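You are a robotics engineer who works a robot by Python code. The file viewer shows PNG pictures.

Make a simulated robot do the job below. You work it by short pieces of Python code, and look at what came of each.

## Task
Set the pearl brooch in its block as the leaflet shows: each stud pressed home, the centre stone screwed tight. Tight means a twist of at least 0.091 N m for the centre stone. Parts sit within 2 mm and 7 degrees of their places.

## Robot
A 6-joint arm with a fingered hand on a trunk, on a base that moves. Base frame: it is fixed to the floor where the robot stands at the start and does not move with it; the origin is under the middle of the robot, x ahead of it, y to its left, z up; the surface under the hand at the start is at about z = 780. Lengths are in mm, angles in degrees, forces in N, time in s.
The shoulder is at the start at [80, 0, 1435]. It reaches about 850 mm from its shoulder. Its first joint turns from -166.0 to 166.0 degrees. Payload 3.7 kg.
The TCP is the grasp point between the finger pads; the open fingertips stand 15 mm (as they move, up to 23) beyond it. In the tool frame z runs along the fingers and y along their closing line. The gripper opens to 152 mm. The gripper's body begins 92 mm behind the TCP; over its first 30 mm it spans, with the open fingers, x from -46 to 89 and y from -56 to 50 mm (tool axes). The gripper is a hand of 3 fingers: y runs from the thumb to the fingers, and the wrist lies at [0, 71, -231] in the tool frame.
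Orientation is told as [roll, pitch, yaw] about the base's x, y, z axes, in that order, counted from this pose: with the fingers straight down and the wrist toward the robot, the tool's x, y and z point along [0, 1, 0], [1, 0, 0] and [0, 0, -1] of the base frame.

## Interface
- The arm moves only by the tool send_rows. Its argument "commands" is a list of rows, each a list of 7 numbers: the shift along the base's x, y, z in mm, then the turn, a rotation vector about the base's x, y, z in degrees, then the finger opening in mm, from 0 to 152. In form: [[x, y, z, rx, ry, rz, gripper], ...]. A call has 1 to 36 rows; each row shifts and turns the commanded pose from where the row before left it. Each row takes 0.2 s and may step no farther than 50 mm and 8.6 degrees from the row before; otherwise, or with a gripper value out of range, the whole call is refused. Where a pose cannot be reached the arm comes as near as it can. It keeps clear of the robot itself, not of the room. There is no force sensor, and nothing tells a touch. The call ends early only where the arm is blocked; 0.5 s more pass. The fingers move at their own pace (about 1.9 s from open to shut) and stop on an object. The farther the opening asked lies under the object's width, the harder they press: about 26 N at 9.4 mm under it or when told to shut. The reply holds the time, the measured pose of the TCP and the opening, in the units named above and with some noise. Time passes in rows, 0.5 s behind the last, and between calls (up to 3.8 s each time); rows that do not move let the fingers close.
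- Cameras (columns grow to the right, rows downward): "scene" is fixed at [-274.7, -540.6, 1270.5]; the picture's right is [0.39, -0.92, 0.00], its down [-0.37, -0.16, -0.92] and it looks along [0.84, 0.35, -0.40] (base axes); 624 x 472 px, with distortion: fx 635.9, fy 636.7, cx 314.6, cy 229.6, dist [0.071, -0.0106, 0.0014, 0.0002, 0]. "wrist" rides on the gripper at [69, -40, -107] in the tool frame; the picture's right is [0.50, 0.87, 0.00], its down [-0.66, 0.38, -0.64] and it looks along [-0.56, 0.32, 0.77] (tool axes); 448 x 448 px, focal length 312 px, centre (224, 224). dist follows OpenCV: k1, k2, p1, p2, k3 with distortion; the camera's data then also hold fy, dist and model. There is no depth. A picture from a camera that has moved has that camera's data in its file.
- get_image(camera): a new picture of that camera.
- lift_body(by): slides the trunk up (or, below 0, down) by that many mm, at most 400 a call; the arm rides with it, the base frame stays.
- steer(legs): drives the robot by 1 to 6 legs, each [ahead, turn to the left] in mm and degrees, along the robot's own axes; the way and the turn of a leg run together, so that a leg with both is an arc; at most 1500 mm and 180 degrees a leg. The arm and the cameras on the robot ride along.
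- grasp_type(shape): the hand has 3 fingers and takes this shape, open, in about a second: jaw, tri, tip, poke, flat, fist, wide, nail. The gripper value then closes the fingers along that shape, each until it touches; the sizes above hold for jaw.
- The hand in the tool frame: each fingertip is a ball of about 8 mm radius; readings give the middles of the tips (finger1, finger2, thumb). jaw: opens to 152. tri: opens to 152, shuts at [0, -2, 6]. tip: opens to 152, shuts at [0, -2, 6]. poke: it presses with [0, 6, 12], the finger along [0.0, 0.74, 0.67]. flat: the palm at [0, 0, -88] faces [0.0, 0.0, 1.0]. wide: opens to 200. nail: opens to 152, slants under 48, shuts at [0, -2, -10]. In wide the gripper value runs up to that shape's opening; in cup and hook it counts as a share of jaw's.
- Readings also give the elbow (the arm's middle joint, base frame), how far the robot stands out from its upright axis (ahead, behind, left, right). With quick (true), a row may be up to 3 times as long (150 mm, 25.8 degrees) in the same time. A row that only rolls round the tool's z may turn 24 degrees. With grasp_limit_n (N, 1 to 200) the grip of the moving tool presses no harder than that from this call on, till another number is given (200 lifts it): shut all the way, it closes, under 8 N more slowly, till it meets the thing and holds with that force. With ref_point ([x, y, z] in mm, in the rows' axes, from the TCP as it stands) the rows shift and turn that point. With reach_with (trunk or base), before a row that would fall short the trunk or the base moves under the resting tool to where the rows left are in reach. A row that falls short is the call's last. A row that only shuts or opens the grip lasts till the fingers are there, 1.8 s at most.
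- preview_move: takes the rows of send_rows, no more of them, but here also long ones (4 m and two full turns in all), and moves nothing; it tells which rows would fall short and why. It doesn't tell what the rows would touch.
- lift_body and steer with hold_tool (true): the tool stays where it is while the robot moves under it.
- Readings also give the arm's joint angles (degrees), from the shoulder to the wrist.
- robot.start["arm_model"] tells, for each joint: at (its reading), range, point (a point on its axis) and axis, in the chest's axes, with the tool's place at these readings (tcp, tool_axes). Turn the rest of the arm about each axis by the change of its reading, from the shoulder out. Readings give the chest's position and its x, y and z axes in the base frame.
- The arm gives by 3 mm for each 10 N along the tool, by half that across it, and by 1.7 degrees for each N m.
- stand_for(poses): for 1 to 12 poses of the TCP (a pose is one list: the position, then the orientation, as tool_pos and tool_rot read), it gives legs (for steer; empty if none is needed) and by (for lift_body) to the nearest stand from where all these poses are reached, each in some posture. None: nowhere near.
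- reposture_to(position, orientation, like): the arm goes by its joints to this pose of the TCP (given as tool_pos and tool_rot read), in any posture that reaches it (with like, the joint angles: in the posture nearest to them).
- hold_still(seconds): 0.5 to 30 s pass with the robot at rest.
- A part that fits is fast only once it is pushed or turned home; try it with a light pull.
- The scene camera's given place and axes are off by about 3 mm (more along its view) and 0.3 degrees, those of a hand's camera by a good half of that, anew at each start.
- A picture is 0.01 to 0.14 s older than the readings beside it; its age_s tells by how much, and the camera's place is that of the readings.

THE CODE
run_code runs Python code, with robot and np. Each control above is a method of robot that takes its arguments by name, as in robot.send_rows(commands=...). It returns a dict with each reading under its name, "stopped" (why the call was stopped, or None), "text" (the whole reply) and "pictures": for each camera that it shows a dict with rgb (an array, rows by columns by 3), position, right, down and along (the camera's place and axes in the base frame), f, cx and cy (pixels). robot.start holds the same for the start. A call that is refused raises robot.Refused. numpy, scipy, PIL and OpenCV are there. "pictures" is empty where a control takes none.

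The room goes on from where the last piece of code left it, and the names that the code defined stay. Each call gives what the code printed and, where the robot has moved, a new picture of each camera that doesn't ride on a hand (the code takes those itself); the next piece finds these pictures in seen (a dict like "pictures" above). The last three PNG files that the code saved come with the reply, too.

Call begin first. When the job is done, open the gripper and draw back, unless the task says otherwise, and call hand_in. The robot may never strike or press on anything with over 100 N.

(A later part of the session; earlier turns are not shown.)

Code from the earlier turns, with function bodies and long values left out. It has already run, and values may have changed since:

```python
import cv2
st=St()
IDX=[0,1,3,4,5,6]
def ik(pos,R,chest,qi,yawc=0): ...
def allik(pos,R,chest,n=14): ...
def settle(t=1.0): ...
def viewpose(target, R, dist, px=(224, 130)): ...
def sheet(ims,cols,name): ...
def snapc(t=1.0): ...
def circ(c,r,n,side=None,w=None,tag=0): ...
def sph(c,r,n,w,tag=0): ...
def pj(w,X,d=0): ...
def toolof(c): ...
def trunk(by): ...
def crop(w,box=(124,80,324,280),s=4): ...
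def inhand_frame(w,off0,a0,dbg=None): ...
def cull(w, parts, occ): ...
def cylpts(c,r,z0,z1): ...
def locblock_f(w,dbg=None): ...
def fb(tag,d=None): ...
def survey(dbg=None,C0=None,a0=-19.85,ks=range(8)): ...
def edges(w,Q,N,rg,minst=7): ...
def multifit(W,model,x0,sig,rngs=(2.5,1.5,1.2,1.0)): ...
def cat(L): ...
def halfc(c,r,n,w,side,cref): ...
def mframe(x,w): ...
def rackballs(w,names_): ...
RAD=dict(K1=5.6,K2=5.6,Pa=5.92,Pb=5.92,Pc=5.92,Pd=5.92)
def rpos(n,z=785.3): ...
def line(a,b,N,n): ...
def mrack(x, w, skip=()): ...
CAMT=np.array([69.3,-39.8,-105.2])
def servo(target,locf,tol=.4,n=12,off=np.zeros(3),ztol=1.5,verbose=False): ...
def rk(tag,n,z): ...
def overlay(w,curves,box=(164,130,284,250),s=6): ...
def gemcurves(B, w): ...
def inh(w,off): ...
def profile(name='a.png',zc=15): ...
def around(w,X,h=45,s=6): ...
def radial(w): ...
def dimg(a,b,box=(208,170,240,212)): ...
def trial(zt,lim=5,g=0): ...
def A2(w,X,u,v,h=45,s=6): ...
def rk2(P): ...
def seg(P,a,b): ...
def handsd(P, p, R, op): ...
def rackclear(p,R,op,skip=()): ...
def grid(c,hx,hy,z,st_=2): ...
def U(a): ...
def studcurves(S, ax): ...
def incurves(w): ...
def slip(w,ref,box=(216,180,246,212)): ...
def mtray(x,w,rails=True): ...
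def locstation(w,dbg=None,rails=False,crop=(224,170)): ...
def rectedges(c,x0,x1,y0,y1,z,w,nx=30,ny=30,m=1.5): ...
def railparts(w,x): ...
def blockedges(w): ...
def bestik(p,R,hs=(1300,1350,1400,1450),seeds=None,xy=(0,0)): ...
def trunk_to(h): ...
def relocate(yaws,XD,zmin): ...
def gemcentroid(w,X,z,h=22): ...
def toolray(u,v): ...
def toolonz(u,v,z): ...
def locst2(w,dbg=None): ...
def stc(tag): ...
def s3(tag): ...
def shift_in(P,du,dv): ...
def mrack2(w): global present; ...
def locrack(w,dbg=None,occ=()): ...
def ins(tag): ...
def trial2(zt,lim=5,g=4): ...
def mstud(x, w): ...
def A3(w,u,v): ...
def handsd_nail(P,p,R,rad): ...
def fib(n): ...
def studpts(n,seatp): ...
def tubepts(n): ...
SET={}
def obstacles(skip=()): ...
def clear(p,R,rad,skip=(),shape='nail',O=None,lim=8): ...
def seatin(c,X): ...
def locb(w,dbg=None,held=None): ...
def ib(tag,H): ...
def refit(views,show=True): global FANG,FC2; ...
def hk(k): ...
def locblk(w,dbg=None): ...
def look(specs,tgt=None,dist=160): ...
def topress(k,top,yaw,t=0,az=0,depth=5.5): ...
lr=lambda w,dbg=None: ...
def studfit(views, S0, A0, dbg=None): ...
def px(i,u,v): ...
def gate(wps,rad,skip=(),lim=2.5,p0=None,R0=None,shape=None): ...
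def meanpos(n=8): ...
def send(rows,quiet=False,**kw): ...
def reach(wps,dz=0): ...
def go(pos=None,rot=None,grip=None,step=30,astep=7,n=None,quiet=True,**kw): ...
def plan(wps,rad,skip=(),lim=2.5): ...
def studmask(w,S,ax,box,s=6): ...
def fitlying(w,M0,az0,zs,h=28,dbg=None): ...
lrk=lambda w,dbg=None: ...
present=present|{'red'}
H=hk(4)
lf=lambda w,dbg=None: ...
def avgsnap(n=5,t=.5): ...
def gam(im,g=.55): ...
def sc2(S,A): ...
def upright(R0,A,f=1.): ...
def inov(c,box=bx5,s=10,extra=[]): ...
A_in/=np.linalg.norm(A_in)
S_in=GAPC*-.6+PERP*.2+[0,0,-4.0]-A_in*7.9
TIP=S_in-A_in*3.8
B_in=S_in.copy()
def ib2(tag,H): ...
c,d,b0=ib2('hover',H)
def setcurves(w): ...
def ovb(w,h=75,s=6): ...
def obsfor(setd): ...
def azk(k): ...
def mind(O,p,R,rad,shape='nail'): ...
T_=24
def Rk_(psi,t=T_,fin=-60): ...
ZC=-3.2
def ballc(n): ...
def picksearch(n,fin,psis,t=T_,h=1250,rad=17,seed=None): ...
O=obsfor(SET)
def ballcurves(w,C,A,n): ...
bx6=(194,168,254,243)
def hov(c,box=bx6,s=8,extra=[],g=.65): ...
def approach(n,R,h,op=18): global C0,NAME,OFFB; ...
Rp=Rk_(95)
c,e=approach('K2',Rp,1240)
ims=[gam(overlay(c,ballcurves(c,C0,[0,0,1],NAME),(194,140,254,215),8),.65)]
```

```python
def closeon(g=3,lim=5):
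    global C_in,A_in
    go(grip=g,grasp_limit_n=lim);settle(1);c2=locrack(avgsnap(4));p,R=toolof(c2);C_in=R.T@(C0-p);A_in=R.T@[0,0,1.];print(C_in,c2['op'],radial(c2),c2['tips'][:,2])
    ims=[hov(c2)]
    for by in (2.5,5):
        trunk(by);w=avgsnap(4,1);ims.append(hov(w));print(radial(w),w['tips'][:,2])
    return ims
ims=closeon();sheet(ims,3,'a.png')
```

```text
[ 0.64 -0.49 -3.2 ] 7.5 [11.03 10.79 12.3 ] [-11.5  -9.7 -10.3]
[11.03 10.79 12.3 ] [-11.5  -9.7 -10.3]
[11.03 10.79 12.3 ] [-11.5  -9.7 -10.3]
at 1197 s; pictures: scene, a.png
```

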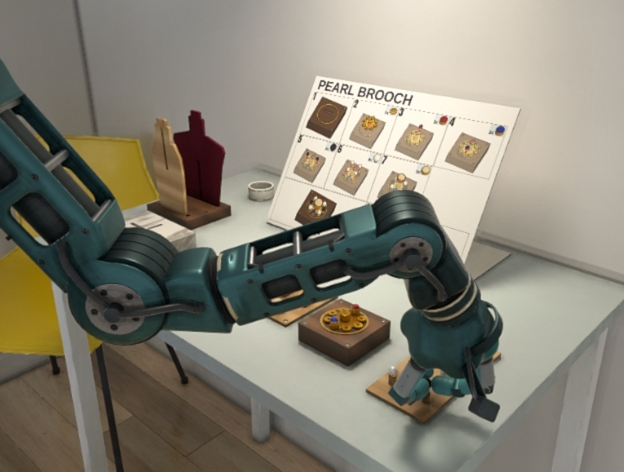

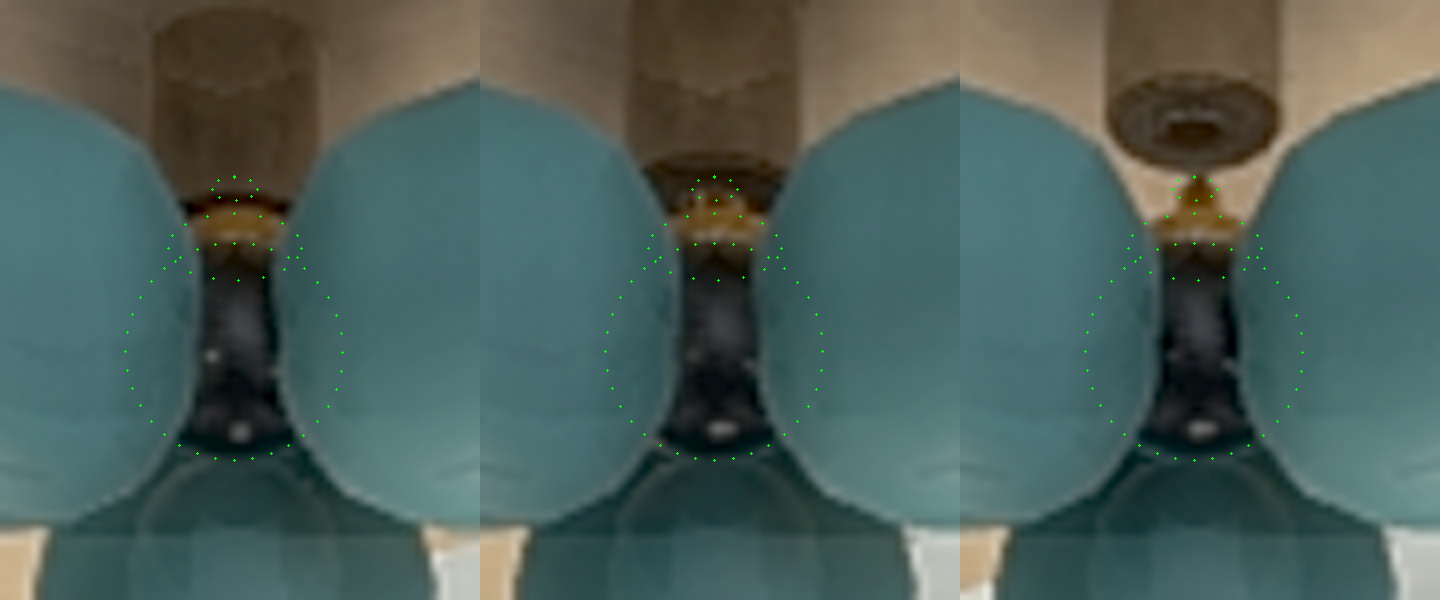

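```python
def carry(k,R,hover=26):
    global H,TIP,S_in,B_in,lf
    present.discard(NAME);H=hk(k);S_in=C_in-A_in*(RAD[NAME]+.6);TIP=S_in-A_in*3.8;B_in=S_in.copy()
    p=H-R@S_in;z=p[2]+hover
    trunk(max(0,min(25,z-st.pos[2])))
    wp=[(np.r_[st.pos[:2],z],st.R),(np.r_[p[:2],z],R)]
    plan(wp+[(p+[0,0,8],R)],11.5);print(reach(wp+[(p+[0,0,8],R)]))
    for p_,r_ in wp: go(p_,r_,step=10,astep=3)
    lf=lambda w,dbg=None:locb(w,dbg,C_in+[0,0,2])
    dbg=[];c=lf(avgsnap(4),dbg);p,R=toolof(c);print(p+R@TIP-H,R@A_in,c['shift'],c['n'],c['sd'],radial(c),c['tips'][:,2])
    return c,dbg
c,dbg=carry(6,Rk_(122))
sheet([ims[2],hov(c),cv2.resize(dbg[0],(600,600))[:,60:540]],3,'a.png')
```

```text
gate {'frame': 8.3}
(np.float64(1.3647762702326557e-11), np.float64(82.9), array([  52.16,   22.4 ,    0.  ,   87.82,   14.39,  -79.49, -165.51]))
[-1.76  0.64 24.53] [0. 0. 1.] [-1.56  1.13  0.13] 213 [0.05 0.09 0.08] [11.03 10.79 12.3 ] [-11.5  -9.7 -10.3]
at 1203 s; pictures: scene, a.png
```

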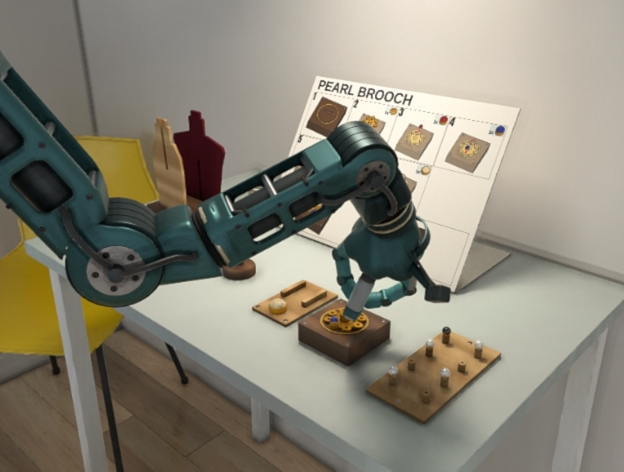

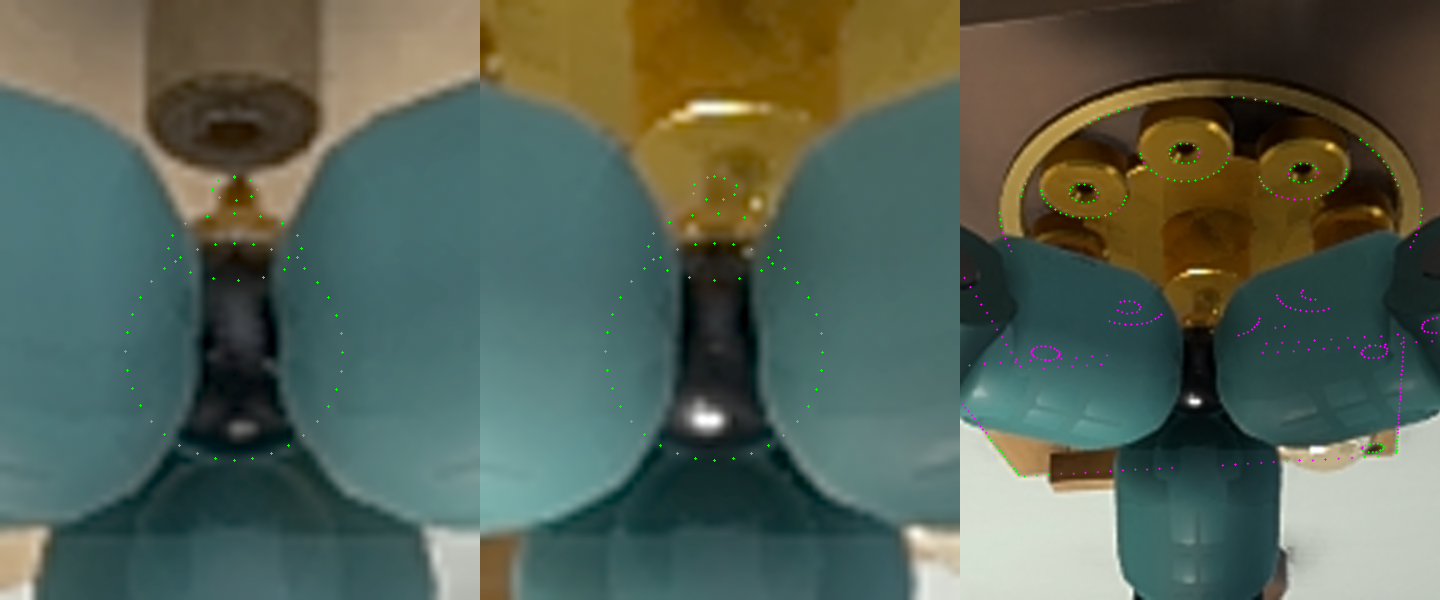

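```python
def ib3(tag):
    c=lf(avgsnap(3));p,R=toolof(c);d=p+R@TIP-H;print(tag,'tip-hole',d,'seat z',round((p+R@S_in-H)[2],2),'vis-cmd',p-st.pos,radial(c),c['tips'][:,2],c['n'])
    ims.append(hov(c,(200,168,248,236),7,[circ(H,2.1,12)[0]]));return c,d,(p-st.pos)[2]
def insert1(c,corr_=np.zeros(3),tol=.3):
    global ims,b0
    p,R=toolof(c);d=p+R@TIP-H
    if d[2]>8:
        go(st.pos-d*[1,1,0]);trunk(-(d[2]-5))
    c,e=servo(H+corr_+[0,0,4.2],lf,off=TIP,tol=tol,n=16,ztol=1.3)
    ims=[];c,d,b0=ib3('hover')
    if np.hypot(*(d-corr_)[:2])>.55: print('not lined up');return c
    for zt in (1.3,.1,-1.0,-1.8):
        trunk(zt-d[2]);c,d,b=ib3(zt)
        if b-b0>1.0: break
    return c
C_in=shift_in(C_in,.4,0);S_in=C_in-A_in*(RAD[NAME]+.6);TIP=S_in-A_in*3.8
c=insert1(c);sheet(ims,5,'a.png')
```

```text
servo 10 err [-0.21 -0.19 -0.64] n 174 med 0.26 sd [0.06 0.12 0.08] 
hover tip-hole [0.22 0.18 4.85] seat z 8.65 vis-cmd [-1.28  1.09  3.04] [11.41 10.79 12.4 ] [-10.4  -9.5 -10.6] 174
1.3 tip-hole [-0.17 -0.44  0.33] seat z 4.13 vis-cmd [-1.68  0.48  2.07] [11.41 10.79 12.4 ] [-10.4  -9.5 -10.6] 157
0.1 tip-hole [-0.39 -0.53  0.35] seat z 4.14 vis-cmd [-1.9   0.39  2.31] [11.41 10.79 12.4 ] [-10.4  -9.5 -10.6] 157
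-1.0 tip-hole [-0.57 -0.01 -0.63] seat z 3.17 vis-cmd [-2.07  0.9   2.68] [11.41 10.34 12.4 ] [-10.4  -9.7 -10.6] 167
-1.8 tip-hole [-0.36  0.93 -2.03] seat z 1.77 vis-cmd [-1.87  1.85  2.45] [11.41 10.34 12.4 ] [-10.4  -9.7 -10.6] 150
at 1218 s; pictures: scene, a.png
```

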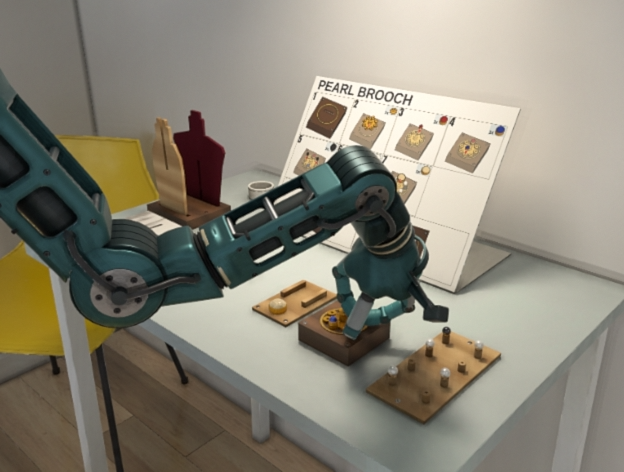

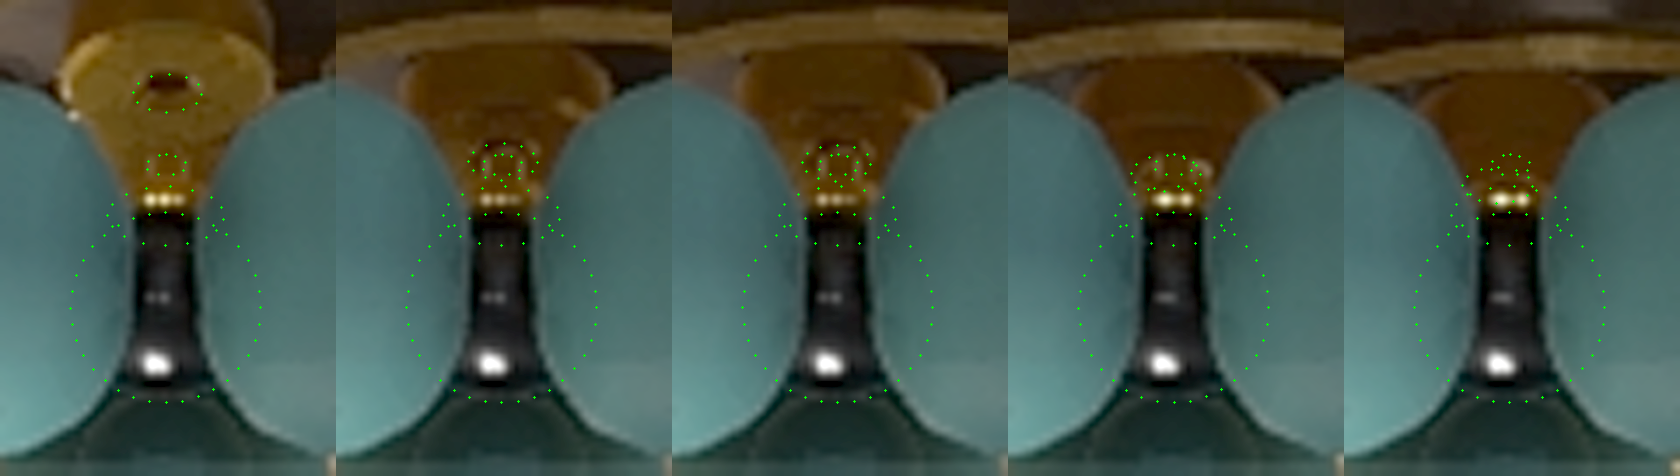

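```python
def insert2(bref,steps=(-1.2,-1.0,-1.0,-1.0,-1.0),dmax=2.0):
    global ims
    ims=[]
    for by in steps:
        trunk(by);c,d,b=ib3(by)
        if b-bref>dmax: break
    return c,b-bref
c,df=insert2(2.4);sheet(ims,5,'a.png')
```

```text
-1.2 tip-hole [-0.82 -0.18 -3.07] seat z 0.73 vis-cmd [-2.32  0.73  2.62] [11.76 10.34 10.  ] [-11.   -9.7 -10.3] 138
-1.0 tip-hole [-0.74 -0.64 -3.39] seat z 0.41 vis-cmd [-2.24  0.28  3.29] [11.76 10.6  10.  ] [-11.   -9.7 -10.3] 143
-1.0 tip-hole [-0.56  0.92 -4.22] seat z -0.42 vis-cmd [-2.08  1.84  3.47] [ 9.84 10.26 11.21] [-10.8  -9.5 -10.9] 144
-1.0 tip-hole [-0.69  0.61 -4.58] seat z -0.78 vis-cmd [-2.22  1.54  4.1 ] [ 9.84 10.62 11.21] [-10.8 -10.  -10.9] 146
-1.0 tip-hole [-0.56  1.   -5.08] seat z -1.28 vis-cmd [-2.09  1.91  4.61] [10.7  10.62 11.21] [-11.4 -10.  -10.9] 144
at 1224 s; pictures: scene, a.png
```

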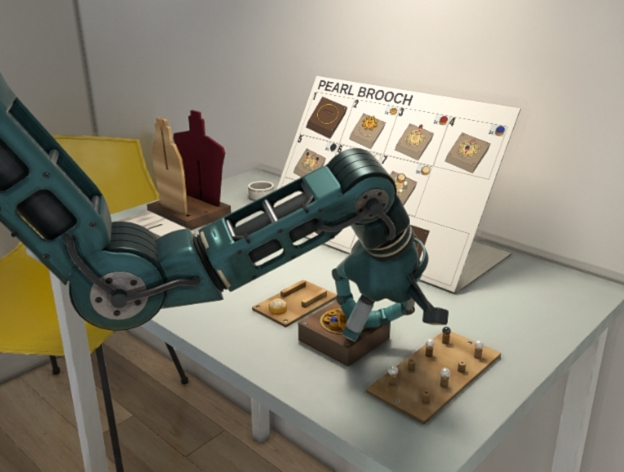

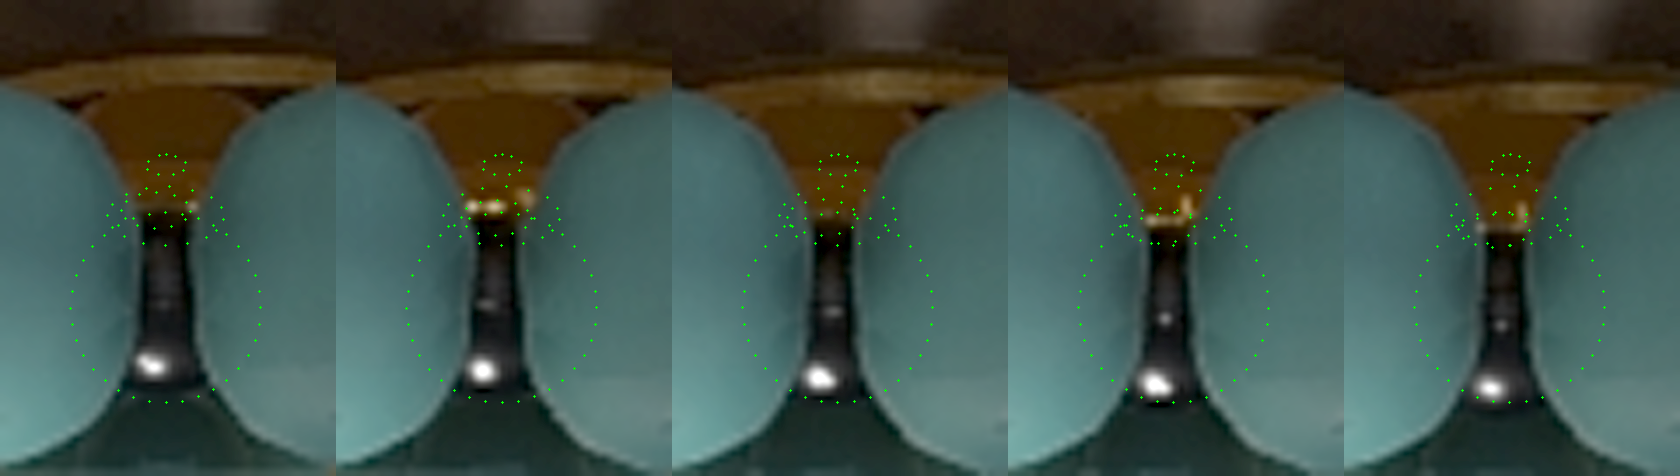

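```python
def release(k,up=2.6,op=16):
    trunk(up);go(grip=op,n=6);c=snapc(.5);print(radial(c));SET[k]=NAME
    trunk(8);c=locb(avgsnap(3));im=gam(overlay(c,setcurves(c),(184,140,264,230),8),.7);trunk(20);return im
im=release(6)
go(st.pos+[0,0,5],grip=30,n=4)
V=[locblk(avgsnap(3))]
print(st.last['chest position'])
V+=look([(75,0,0)],dist=150)
sheet([ovb(w) for w in V],2,'a.png');sheet([im],1,'b.png');refit(V)
```

```text
[16.08 16.24 16.3 ]
[-0.1, -0.2, 1294.1]
frame [  0.06  -0.7  813.34 -19.89] [0.04 0.04 0.06 0.07]
at 1236 s; pictures: scene, a.png, b.png
```

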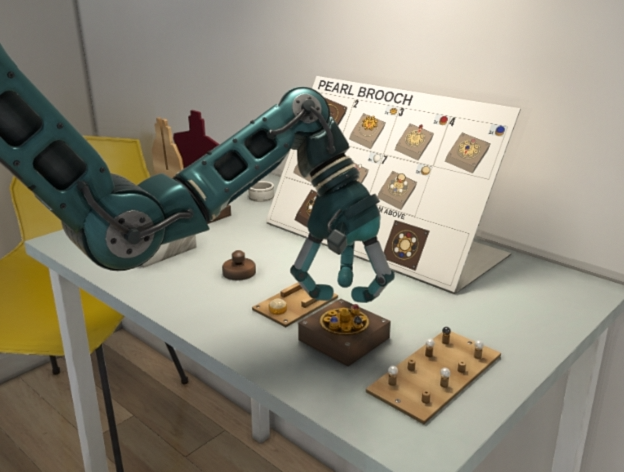

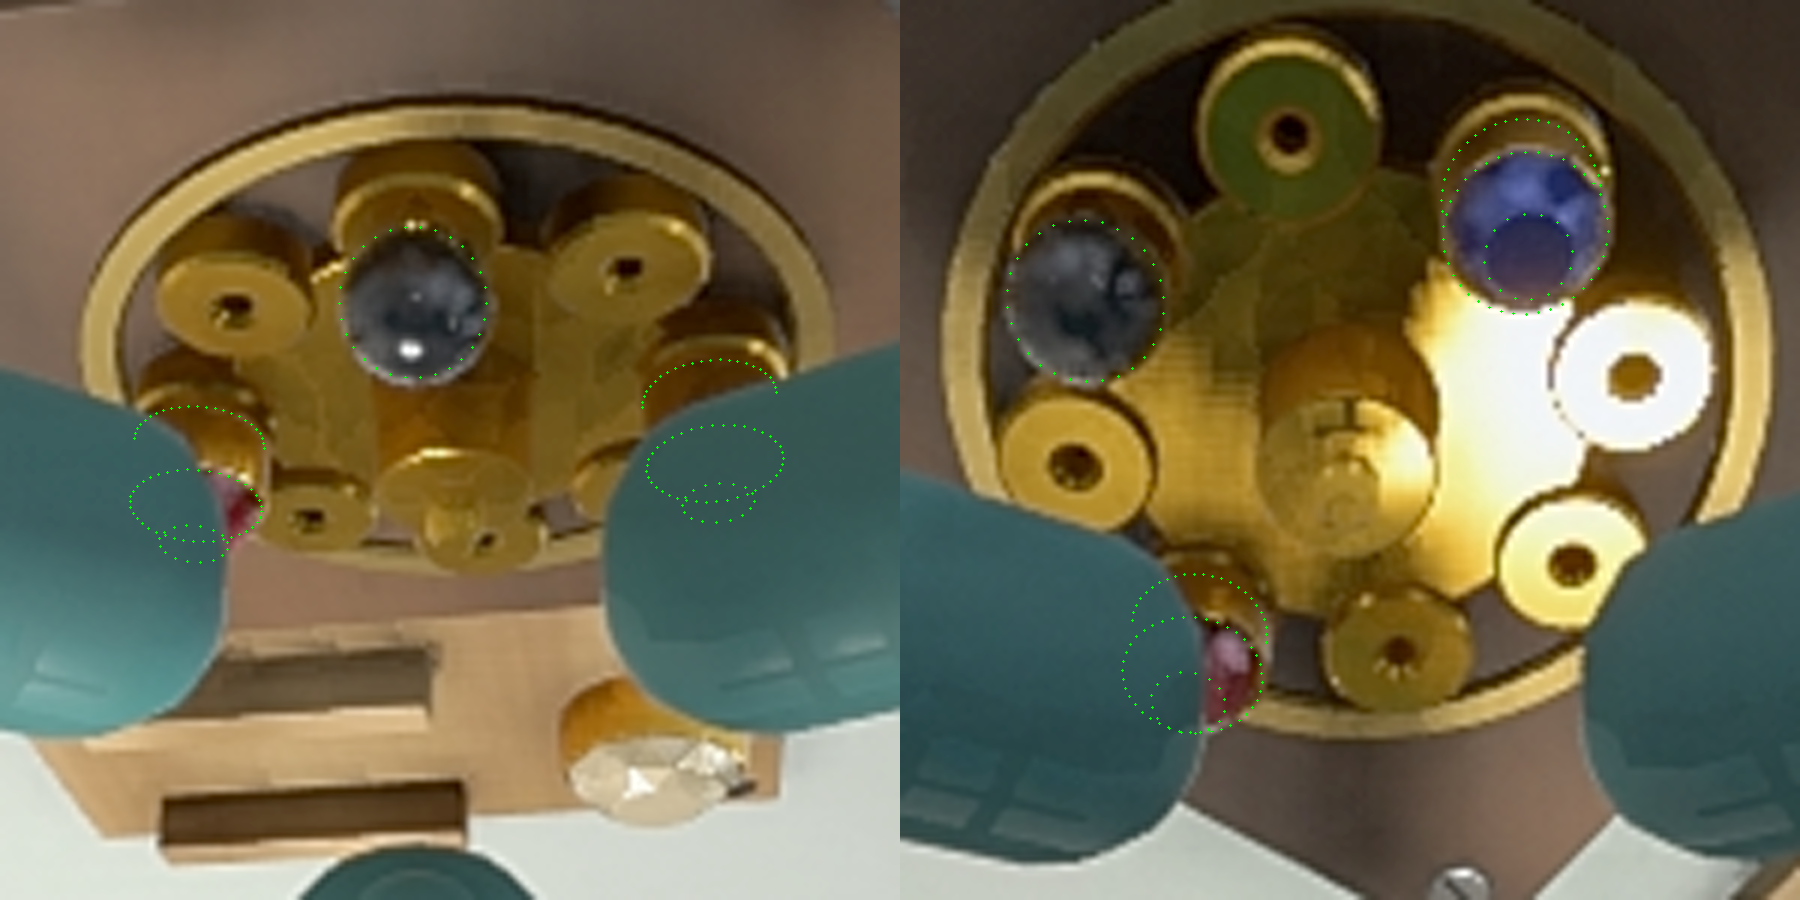

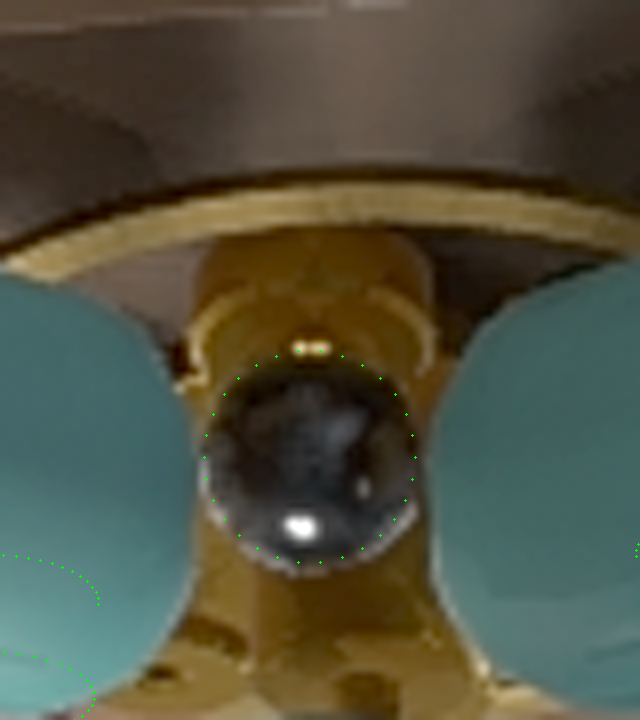

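```python
def ballpos(V,k):
    n=SET[k];C=hk(k)+[0,0,RAD[n]+.6]
    x,sd=multifit(V,lambda x,w:sph(C+x[:3],RAD[n]+x[3],40,w)[:2],np.zeros(4),np.array([2,2,2,.3]),rngs=(2.5,1.5,1.2));return x,sd
print(ballpos(V,6))
c=topress(6,11.9,70,10,70)
go(st.pos+[0,0,8],grip=30,n=5)
V=look([(70,0,0),(120,25,60)],dist=150)
sheet([ovb(w) for w in V],2,'a.png');refit(V);print(ballpos(V,6))
```

```text
(array([-0.37, -0.18,  0.85,  0.31]), array([0.05, 0.05, 0.07, 0.03]))
clear {}
servo 2 err [ 0.03  0.07 -0.32] n 235 med 0.18 sd [0.05 0.04 0.07] 
[ 0.02 -0.3   1.1 ] defl 0.0 [-9.8 -9.1 -9.4] [6.67 6.89 5.51]
[ 0.09 -0.4   0.85] defl 2.25 [-9.8 -9.1 -9.4] [6.67 6.89 5.51]
[ 0.19 -0.54  0.45] defl 3.85 [-9.8 -9.1 -9.4] [6.67 6.89 5.51]
[ 0.2  -0.68  0.15] defl 5.56 [ -9.8 -10.2  -9.4] [6.67 6.93 5.51]
frame [ -0.17  -0.58 813.41 -19.97] [0.04 0.03 0.05 0.06]
(array([ 0.02, -0.1 ,  0.85,  0.2 ]), array([0.07, 0.06, 0.1 , 0.03]))
at 1254 s; pictures: scene, a.png
```

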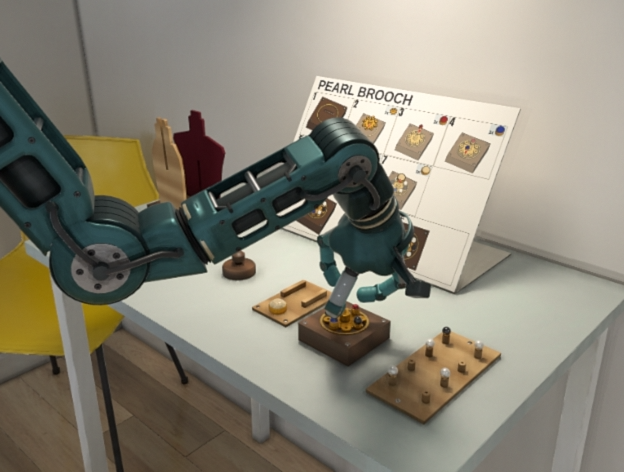

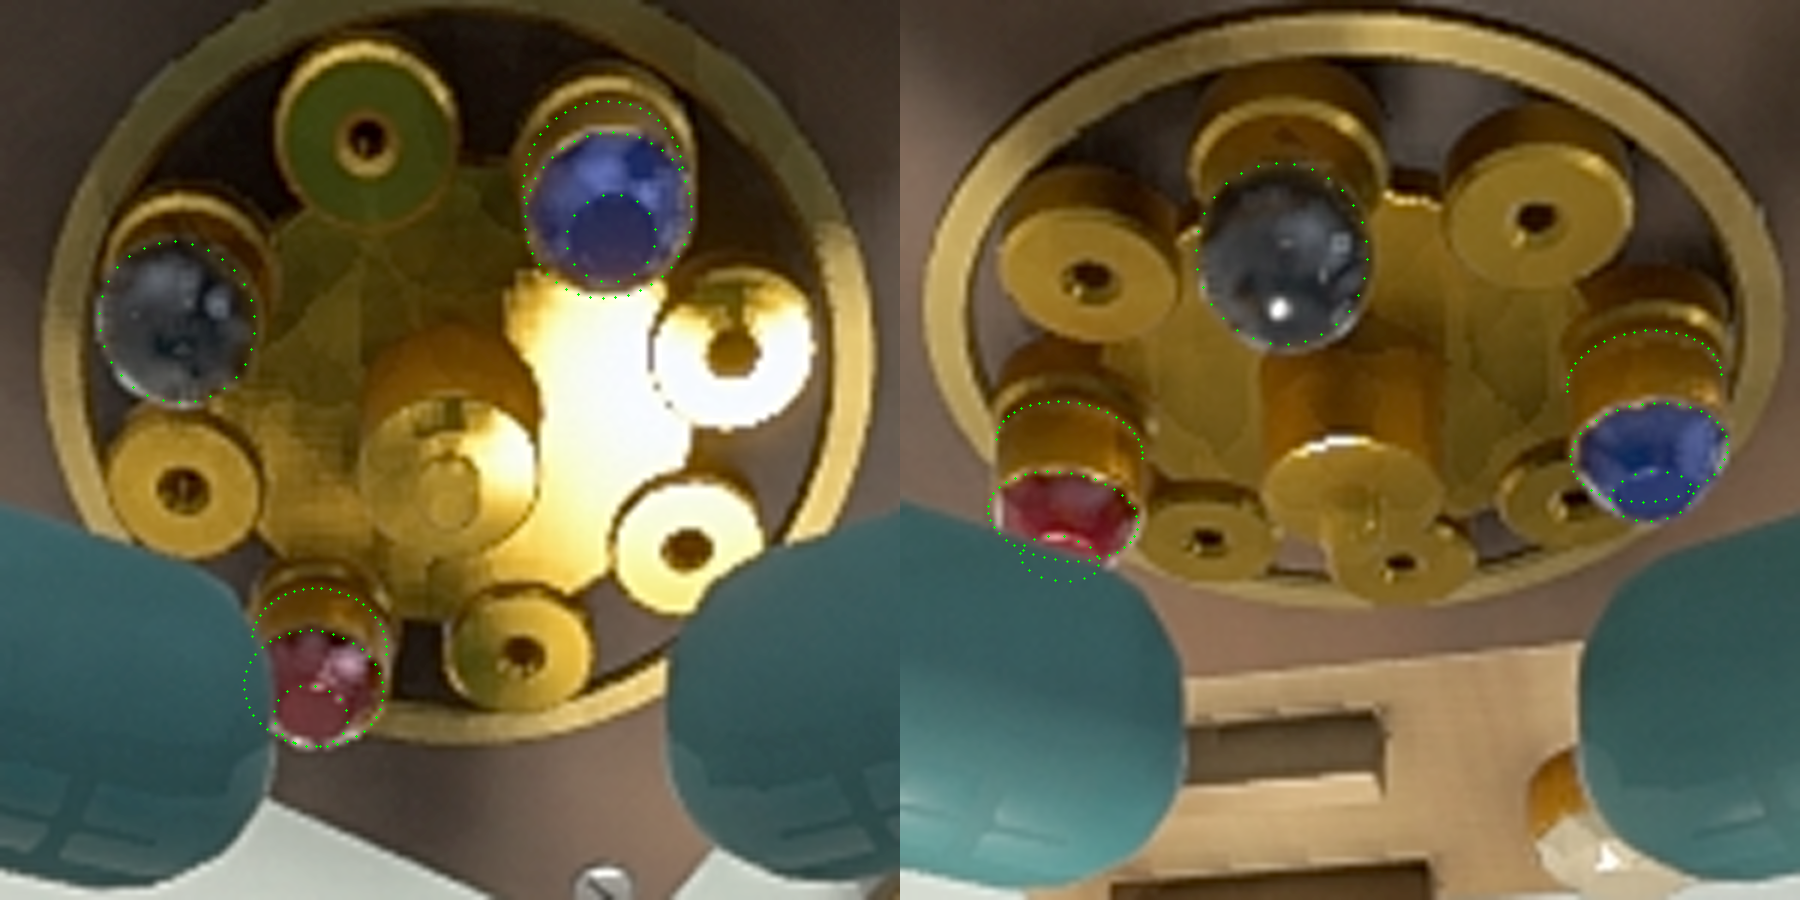

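```python
R=Rk_(112,42);tg=hk(6)+[0,0,3];p=viewpose(tg,R,112,(224,150))
print(p,clear(p,R,38,lim=15),reach([(p+[0,0,25],R),(p,R)]))
def camelev(p,R,tg): d=p+R@CAMT-tg;return np.degrees(np.arcsin(d[2]/np.linalg.norm(d))),np.linalg.norm(d)
for t in (35,42,48):
  for v in (150,110):
    for dist in (110,130):
        R=Rk_(105,t);p=viewpose(tg,R,dist,(224,v));print(t,v,dist,p,camelev(p,R,tg),clear(p,R,38,lim=12),clear(p,R,23,lim=12))
```

```text
[ 434.9  -287.09  830.97] {'set4': -2.9, 'block': 2.9, 'frame': 3.1, 'set0': 13.9} (np.float64(4.315925455373343e-13), np.float64(82.75743695330557), array([  56.81,   20.88,    0.  ,   82.76,   26.87,  -76.04, -155.98]))
35 150 110 [ 439.7  -286.85  826.68] (np.float64(27.815158925763953), np.float64(108.46826856691031)) {'set4': -7.5, 'frame': -0.7, 'block': 1.8} {'set4': -8.9, 'frame': -1.6, 'set0': 3.9, 'block': 4.7, 'set6': 11.4}
35 150 130 [ 427.24 -299.3   836.16] (np.float64(27.893416468002403), np.float64(128.46754408542398)) {'set4': 8.8} {'set4': 8.8, 'set6': 10.0}
35 110 110 [ 444.49 -282.07  837.65] (np.float64(34.632587911369605), np.float64(108.36607181261448)) {'set4': -1.4, 'frame': 9.2} {'set4': 0.9, 'frame': 5.1, 'set0': 7.1}
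35 110 130 [ 432.9  -293.64  849.13] (np.float64(34.69564697271869), np.float64(128.36557587299336)) {} {}
42 150 110 [ 438.66 -287.9   830.24] (np.float64(20.815211332176418), np.float64(108.46826856691034)) {'set4': -6.8, 'frame': -0.0, 'block': 2.1} {'set4': -7.6, 'frame': -0.4, 'block': 5.1, 'set0': 6.0, 'set6': 11.2}
42 150 130 [ 425.47 -301.06  837.51] (np.float64(20.893456000164143), np.float64(128.46754408542398)) {'set4': 10.2, 'block': 10.6, 'frame': 11.8} {'set6': 9.9, 'set4': 10.2, 'frame': 11.5}
42 110 110 [ 442.46 -284.09  841.96] (np.float64(27.632647597341343), np.float64(108.36607181261445)) {'set4': -0.2, 'frame': 10.6} {'set4': 2.3, 'frame': 6.9, 'set0': 10.3}
42 110 130 [ 429.97 -296.57  851.36] (np.float64(27.69569200272043), np.float64(128.36557587299333)) {} {}
48 150 110 [ 437.52 -289.03  833.13] (np.float64(14.815252455176195), np.float64(108.4682685669103)) {'set4': -6.1, 'frame': 0.4, 'block': 1.9} {'set4': -6.4, 'frame': 1.2, 'block': 5.4, 'set0': 8.1, 'set6': 11.0}
48 150 130 [ 423.88 -302.66  838.42] (np.float64(14.893487009664538), np.float64(128.467544085424)) {'block': 8.8, 'frame': 11.5, 'set4': 11.5} {'set6': 9.9, 'frame': 10.9, 'set4': 11.5}
48 110 110 [ 440.44 -286.11  845.35] (np.float64(21.632692911410302), np.float64(108.36607181261449)) {'set4': 0.9, 'frame': 11.6} {'set4': 3.4, 'frame': 8.7}
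48 110 130 [ 427.33 -299.21  852.85] (np.float64(21.695726178786636), np.float64(128.36557587299333)) {} {}
at 1254 s; pictures: none, as the robot has not moved
```

```python
R=Rk_(105,48);p=viewpose(tg,R,134,(224,150))
plan([(st.pos+[0,0,15],st.R),(p+[0,0,20],R),(p,R)],23,lim=6)
go(st.pos+[0,0,15]);go(p+[0,0,20],R);go(p,step=8)
c=locblk(avgsnap(10,1));print(c['shift'],c['n'],c['sd'])
u,v=pj(c,(hk(6)+[0,0,3])[None])[0].astype(int)
bxl=(u-70,v-30,u+90,v+35)
sheet([gam(crop(c,bxl,10),.7),gam(overlay(c,setcurves(c)+[circ(hk(k),6.2,40)[0] for k in (4,5,6,7)],bxl,10),.7)],1,'a.png')
```

```text
gate {}
[ 0.9   1.06 -0.44] 63 [0.13 0.13 0.06]
at 1258 s; pictures: scene, a.png
```

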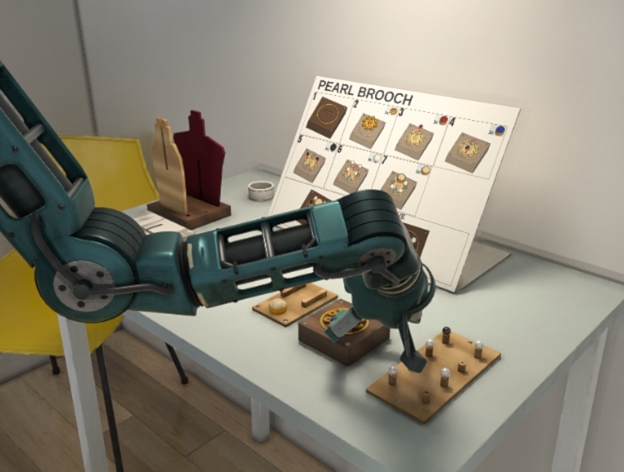

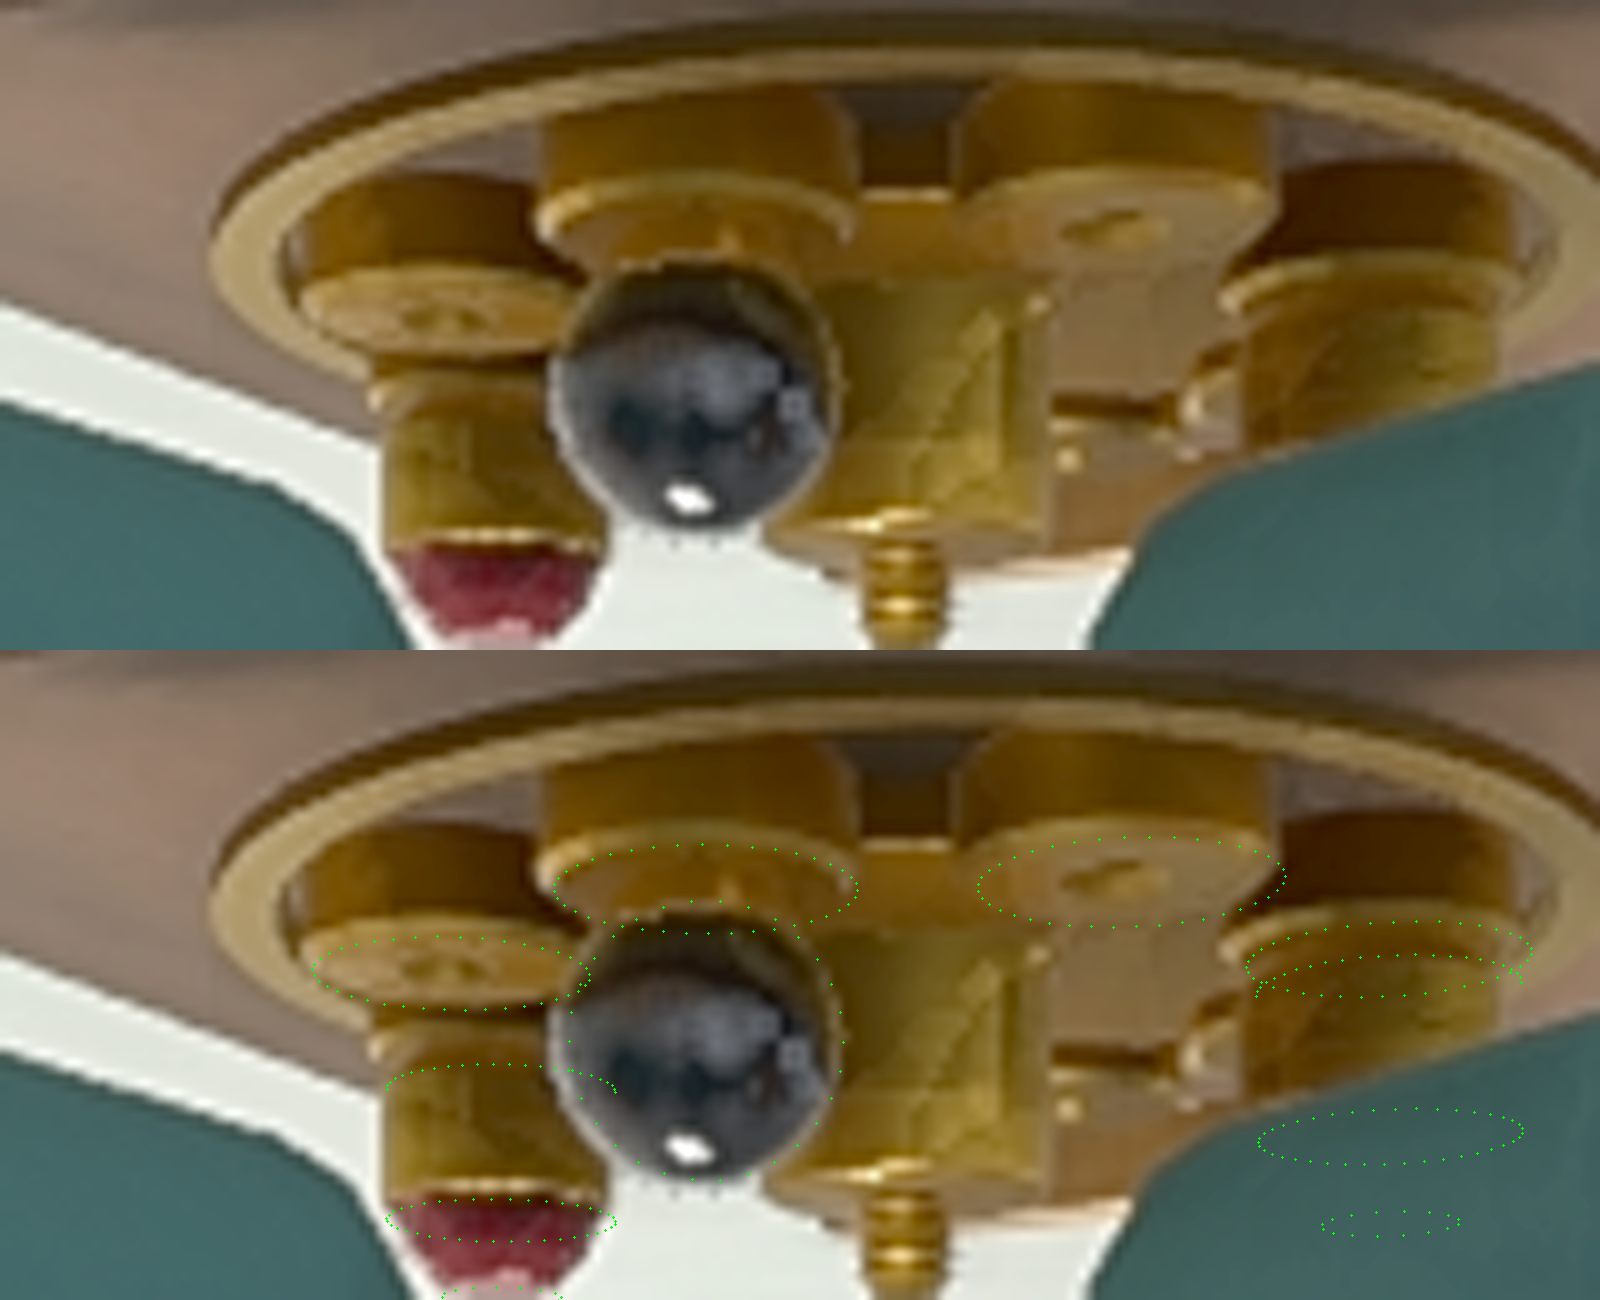

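```python
R=Rk_(122);NAME='K2';C0=hk(6)+[0,0,6.7];OFFB=np.array([0,0,-3.0]);p=C0-R@OFFB
plan([(st.pos+[0,0,20],st.R),(p+[0,0,30],R),(p+[0,0,14],R)],18,lim=3)
go(st.pos+[0,0,20]);go(p+[0,0,45],R,grip=17);print(st.last['chest position'],st.last['joint angles'])
trunk(-30)
c,e=servo(C0+[0,0,14],locb,off=OFFB,tol=.4,n=12,ztol=2.5)
trunk(-(14-e[2]));c1=locblk(avgsnap(4));print(seatin(c1,C0),radial(c1))
go(grip=3,grasp_limit_n=5);settle(1);ca=locblk(avgsnap(6));print(radial(ca),ca['tips'][:,2])
trunk(1.5);cb=locblk(avgsnap(6,1));print(toolof(cb)[0]-toolof(ca)[0])
trunk(-1.5);cc=locblk(avgsnap(6,1))
bxp=(184,140,264,220)
sheet([gam(overlay(w,[circ(hk(6),6.2,40)[0]],bxp,7),.6) for w in (ca,cb,cc)],3,'a.png')
for w in (ca,cb,cc):
    im=w['f32'][150:206,221:227].mean(1);print(' '.join('%3d'%v for v in im[:,0]))
```

```text
gate {'set6': 9.7}
[-0.5, -0.9, 1303.6] [52.8, 23.4, 0.0, 92.9, 14.7, -85.1, -164.4]
servo 4 err [ 0.2  -0.16  0.49] n 159 med 0.31 sd [0.08 0.12 0.08] 
[-3.44  2.68 -0.26] [15.83 16.26 16.91]
[11.82 11.18 10.7 ] [ -9.9  -9.2 -10.2]
[0.54 1.47 0.47]
 48  48  49  49  51  69  60  51  50  48  45  42  39  37  33  28  25  24  23  22  22  22  22  22  18  16  18  41  61  58  51  41  33  33  34  33  33  34  35  35  43  46  48  50  45  42  56 123  43   7   4   2   3   6  11  10
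 49  50  51  67  60  46  47  46  44  42  39  37  35  33  29  25  22  22  21  21  20  21  21  14  15  26  62  64  64  60  35  35  35  35  34  35  34  34  34  34  44  46  48  50  54  57  62  46  17   7   4   2   3   7  10  12
 48  49  50  50  53  73  57  53  51  50  45  42  39  37  33  28  25  24  23  23  21  22  22  23  16  16  18  51  65  60  57  40  32  33  33  33  33  33  35  35  44  46  47  50  58  61  65  48  18   9   4   2   5   8  12  11
at 1272 s; pictures: scene, a.png
```

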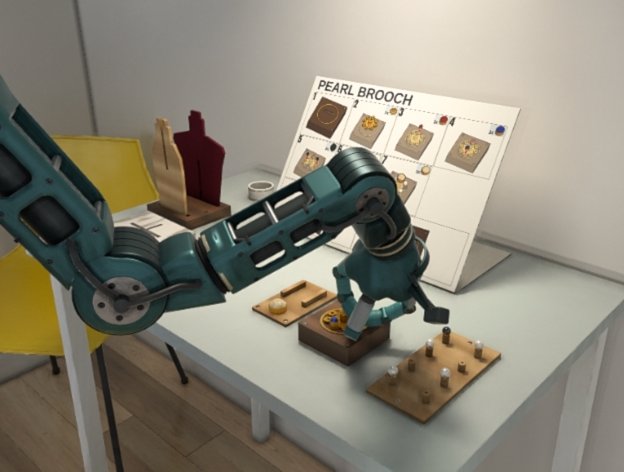

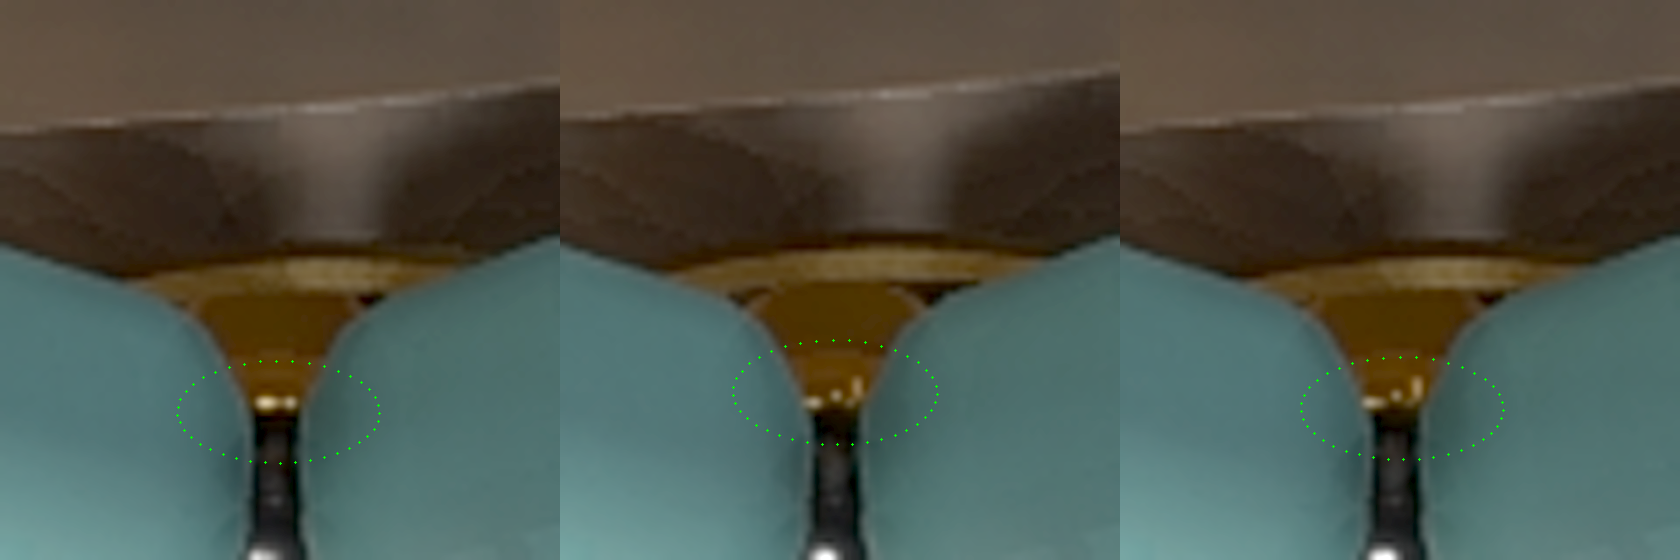

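```python
go(grip=17,n=6);trunk(28);go(st.pos+[0,0,8],grip=24,n=3)
V=[locblk(avgsnap(3))]+look([(70,0,0)],dist=155);refit(V)
picksearch('K1',180,range(40,131,10),h=1250,seed=[30,40,0,60,-55,-95,-100])
O=obsfor(SET)
for psi in (64,70,76):
    R=Rk_(psi,T_,180);p=hk(2)+[0,0,6.5]-R@[0,0,ZC];print(psi,mind(O,p,R,11.3),mind(O,p,R,16),[(h,np.round(ik(p,R,[0,0,h],[16,22,0,80,-65,-99,-100])[0][IDX]).astype(int).tolist()) for h in (1250,1300)])
```

```text
frame [ -0.04  -0.69 813.29 -19.54] [0.04 0.03 0.06 0.07]
K1 40 (8.9, 'plate') 4.0 [32, 60, 13, -59, -92, -65] 29.7
K1 50 (8.9, 'plate') 4.0 [32, 59, 13, -63, -87, -69] 14.2
K1 60 (8.8, 'plate') 4.1 [31, 53, 25, -65, -83, -80] 0.0
K1 70 (5.9, 'Pb') 4.0 [32, 42, 48, -64, -79, -95] 0.0
K1 80 (-0.2, 'Pb') 4.0 [33, 35, 61, -60, -73, -106] 0.0
K1 90 (-6.7, 'Pb') 4.0 [34, 30, 70, -55, -65, -116] 0.0
K1 100 (-9.5, 'Pb') 4.0 [36, 26, 77, -47, -58, -127] 0.0
K1 110 (-9.7, 'Pb') 4.1 [39, 23, 82, -36, -51, -140] 0.0
K1 120 (-4.2, 'Pb') 4.0 [43, 21, 85, -22, -45, -156] 0.0
K1 130 (2.0, 'Pb') 4.0 [46, 20, 86, -8, -43, -172] 5.0
64 (1.2, 'frame') (1.2, 'frame') [(1250, [16, 26, 81, -67, -106, -101]), (1300, [16, 25, 71, -65, -101, -91])]
70 (1.3, 'frame') (1.3, 'frame') [(1250, [16, 23, 85, -66, -101, -105]), (1300, [16, 22, 76, -65, -97, -96])]
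76 (1.3, 'frame') (1.3, 'frame') [(1250, [16, 20, 90, -65, -97, -109]), (1300, [16, 19, 81, -64, -92, -100])]
at 1280 s; pictures: scene
```

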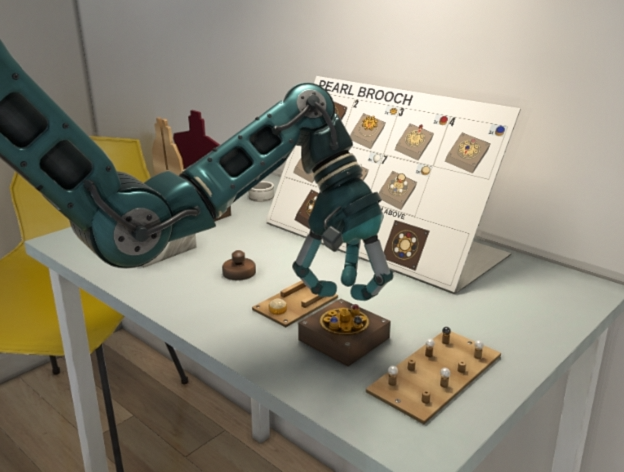

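```python
Rp=Rk_(67,T_,180)
c,e=approach('K1',Rp,1238)
ims=[gam(overlay(c,ballcurves(c,C0,[0,0,1],NAME),(180,150,260,250),6),.65)]
if np.hypot(*e[:2])<.45:
    trunk(-(15-e[2]));c1=locrack(avgsnap(4));print(seatin(c1,C0),radial(c1));ims.append(gam(overlay(c1,ballcurves(c1,C0,[0,0,1],NAME),bx6,8),.65))
sheet(ims,2,'a.png')
```

```text
trunk [0.5, -0.4, 1300.7] tool moved [-1.4  2.6 -0.6] None [31.9, 42.6, 0.0, 50.4, -63.3, -83.1, -96.6] [296.3, -136.3, 1075.2]
gate {'K1': 4.0, 'Pb': 7.7, 'plate': 8.8}
Traceback (most recent call last):
  File "code172", line 3, in <module>
    c,e=approach('K1',Rp,1238)
        ~~~~~~~~^^^^^^^^^^^^^^
  File "code161", line 14, in approach
    plan([(p+[0,0,45],R),(p,R)],op/2+8,lim=2)
    ~~~~^^^^^^^^^^^^^^^^^^^^^^^^^^^^^^^^^^^^^
  File "code122", line 18, in plan
    gate(wps,rad,skip,lim);w,el,q=reach(wps);assert w<1 and el>21,('reach',w,el,q)
                                                    ^^^^^^^^^^^^^
AssertionError: ('reach', np.float64(2.9110104061578226), np.float64(13.497376570454643), array([ 31.64,  52.76,   0.  ,  13.5 , -68.68, -71.98, -71.34]))
at 1284 s; pictures: scene
```

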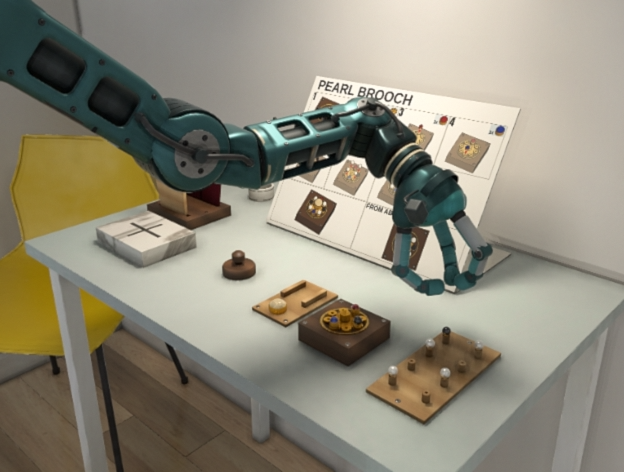

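```python
def approach2(R,op=18):
    p=C0-R@OFFB
    gate([(p+[0,0,45],R),(p,R)],op/2+8,lim=2)
    go(np.r_[p[:2],st.pos[2]],R);trunk(p[2]+17-st.pos[2])
    c,e=servo(C0+[0,0,15],locrack,off=OFFB,tol=.3,n=16,ztol=2.5)
    return c,e
def approach(n,R,h,op=18):
    global NAME,C0,OFFB
    NAME=n;C0=ballc(n);OFFB=np.array([0,0,ZC]);p=C0-R@OFFB
    up=max(st.pos[2],868);go(np.r_[st.pos[:2],up])
    go(np.r_[p[:2],868],R,grip=op,step=25);trunk_to(h+(868-p[2]));st.R=R
    return approach2(R,op)
def around_ball(c,e):
    global c1
    ims=[gam(overlay(c,ballcurves(c,C0,[0,0,1],NAME),(184,140,264,240),6),.65)]
    if np.hypot(*e[:2])<.45:
        trunk(-(15-e[2]));c1=locrack(avgsnap(4));print(seatin(c1,C0),radial(c1));ims.append(gam(overlay(c1,ballcurves(c1,C0,[0,0,1],NAME),bx6,8),.65))
    sheet(ims,2,'a.png')
c,e=approach2(Rp);around_ball(c,e)
```

```text
gate {'K1': 4.0, 'Pb': 7.7, 'plate': 8.8}
servo 3 err [ 0.11  0.23 -0.49] n 163 med 0.19 sd [0.04 0.04 0.09] 
[-0.29  0.61 -3.8 ] [17.37 17.11 16.8 ]
at 1290 s; pictures: scene, a.png
```

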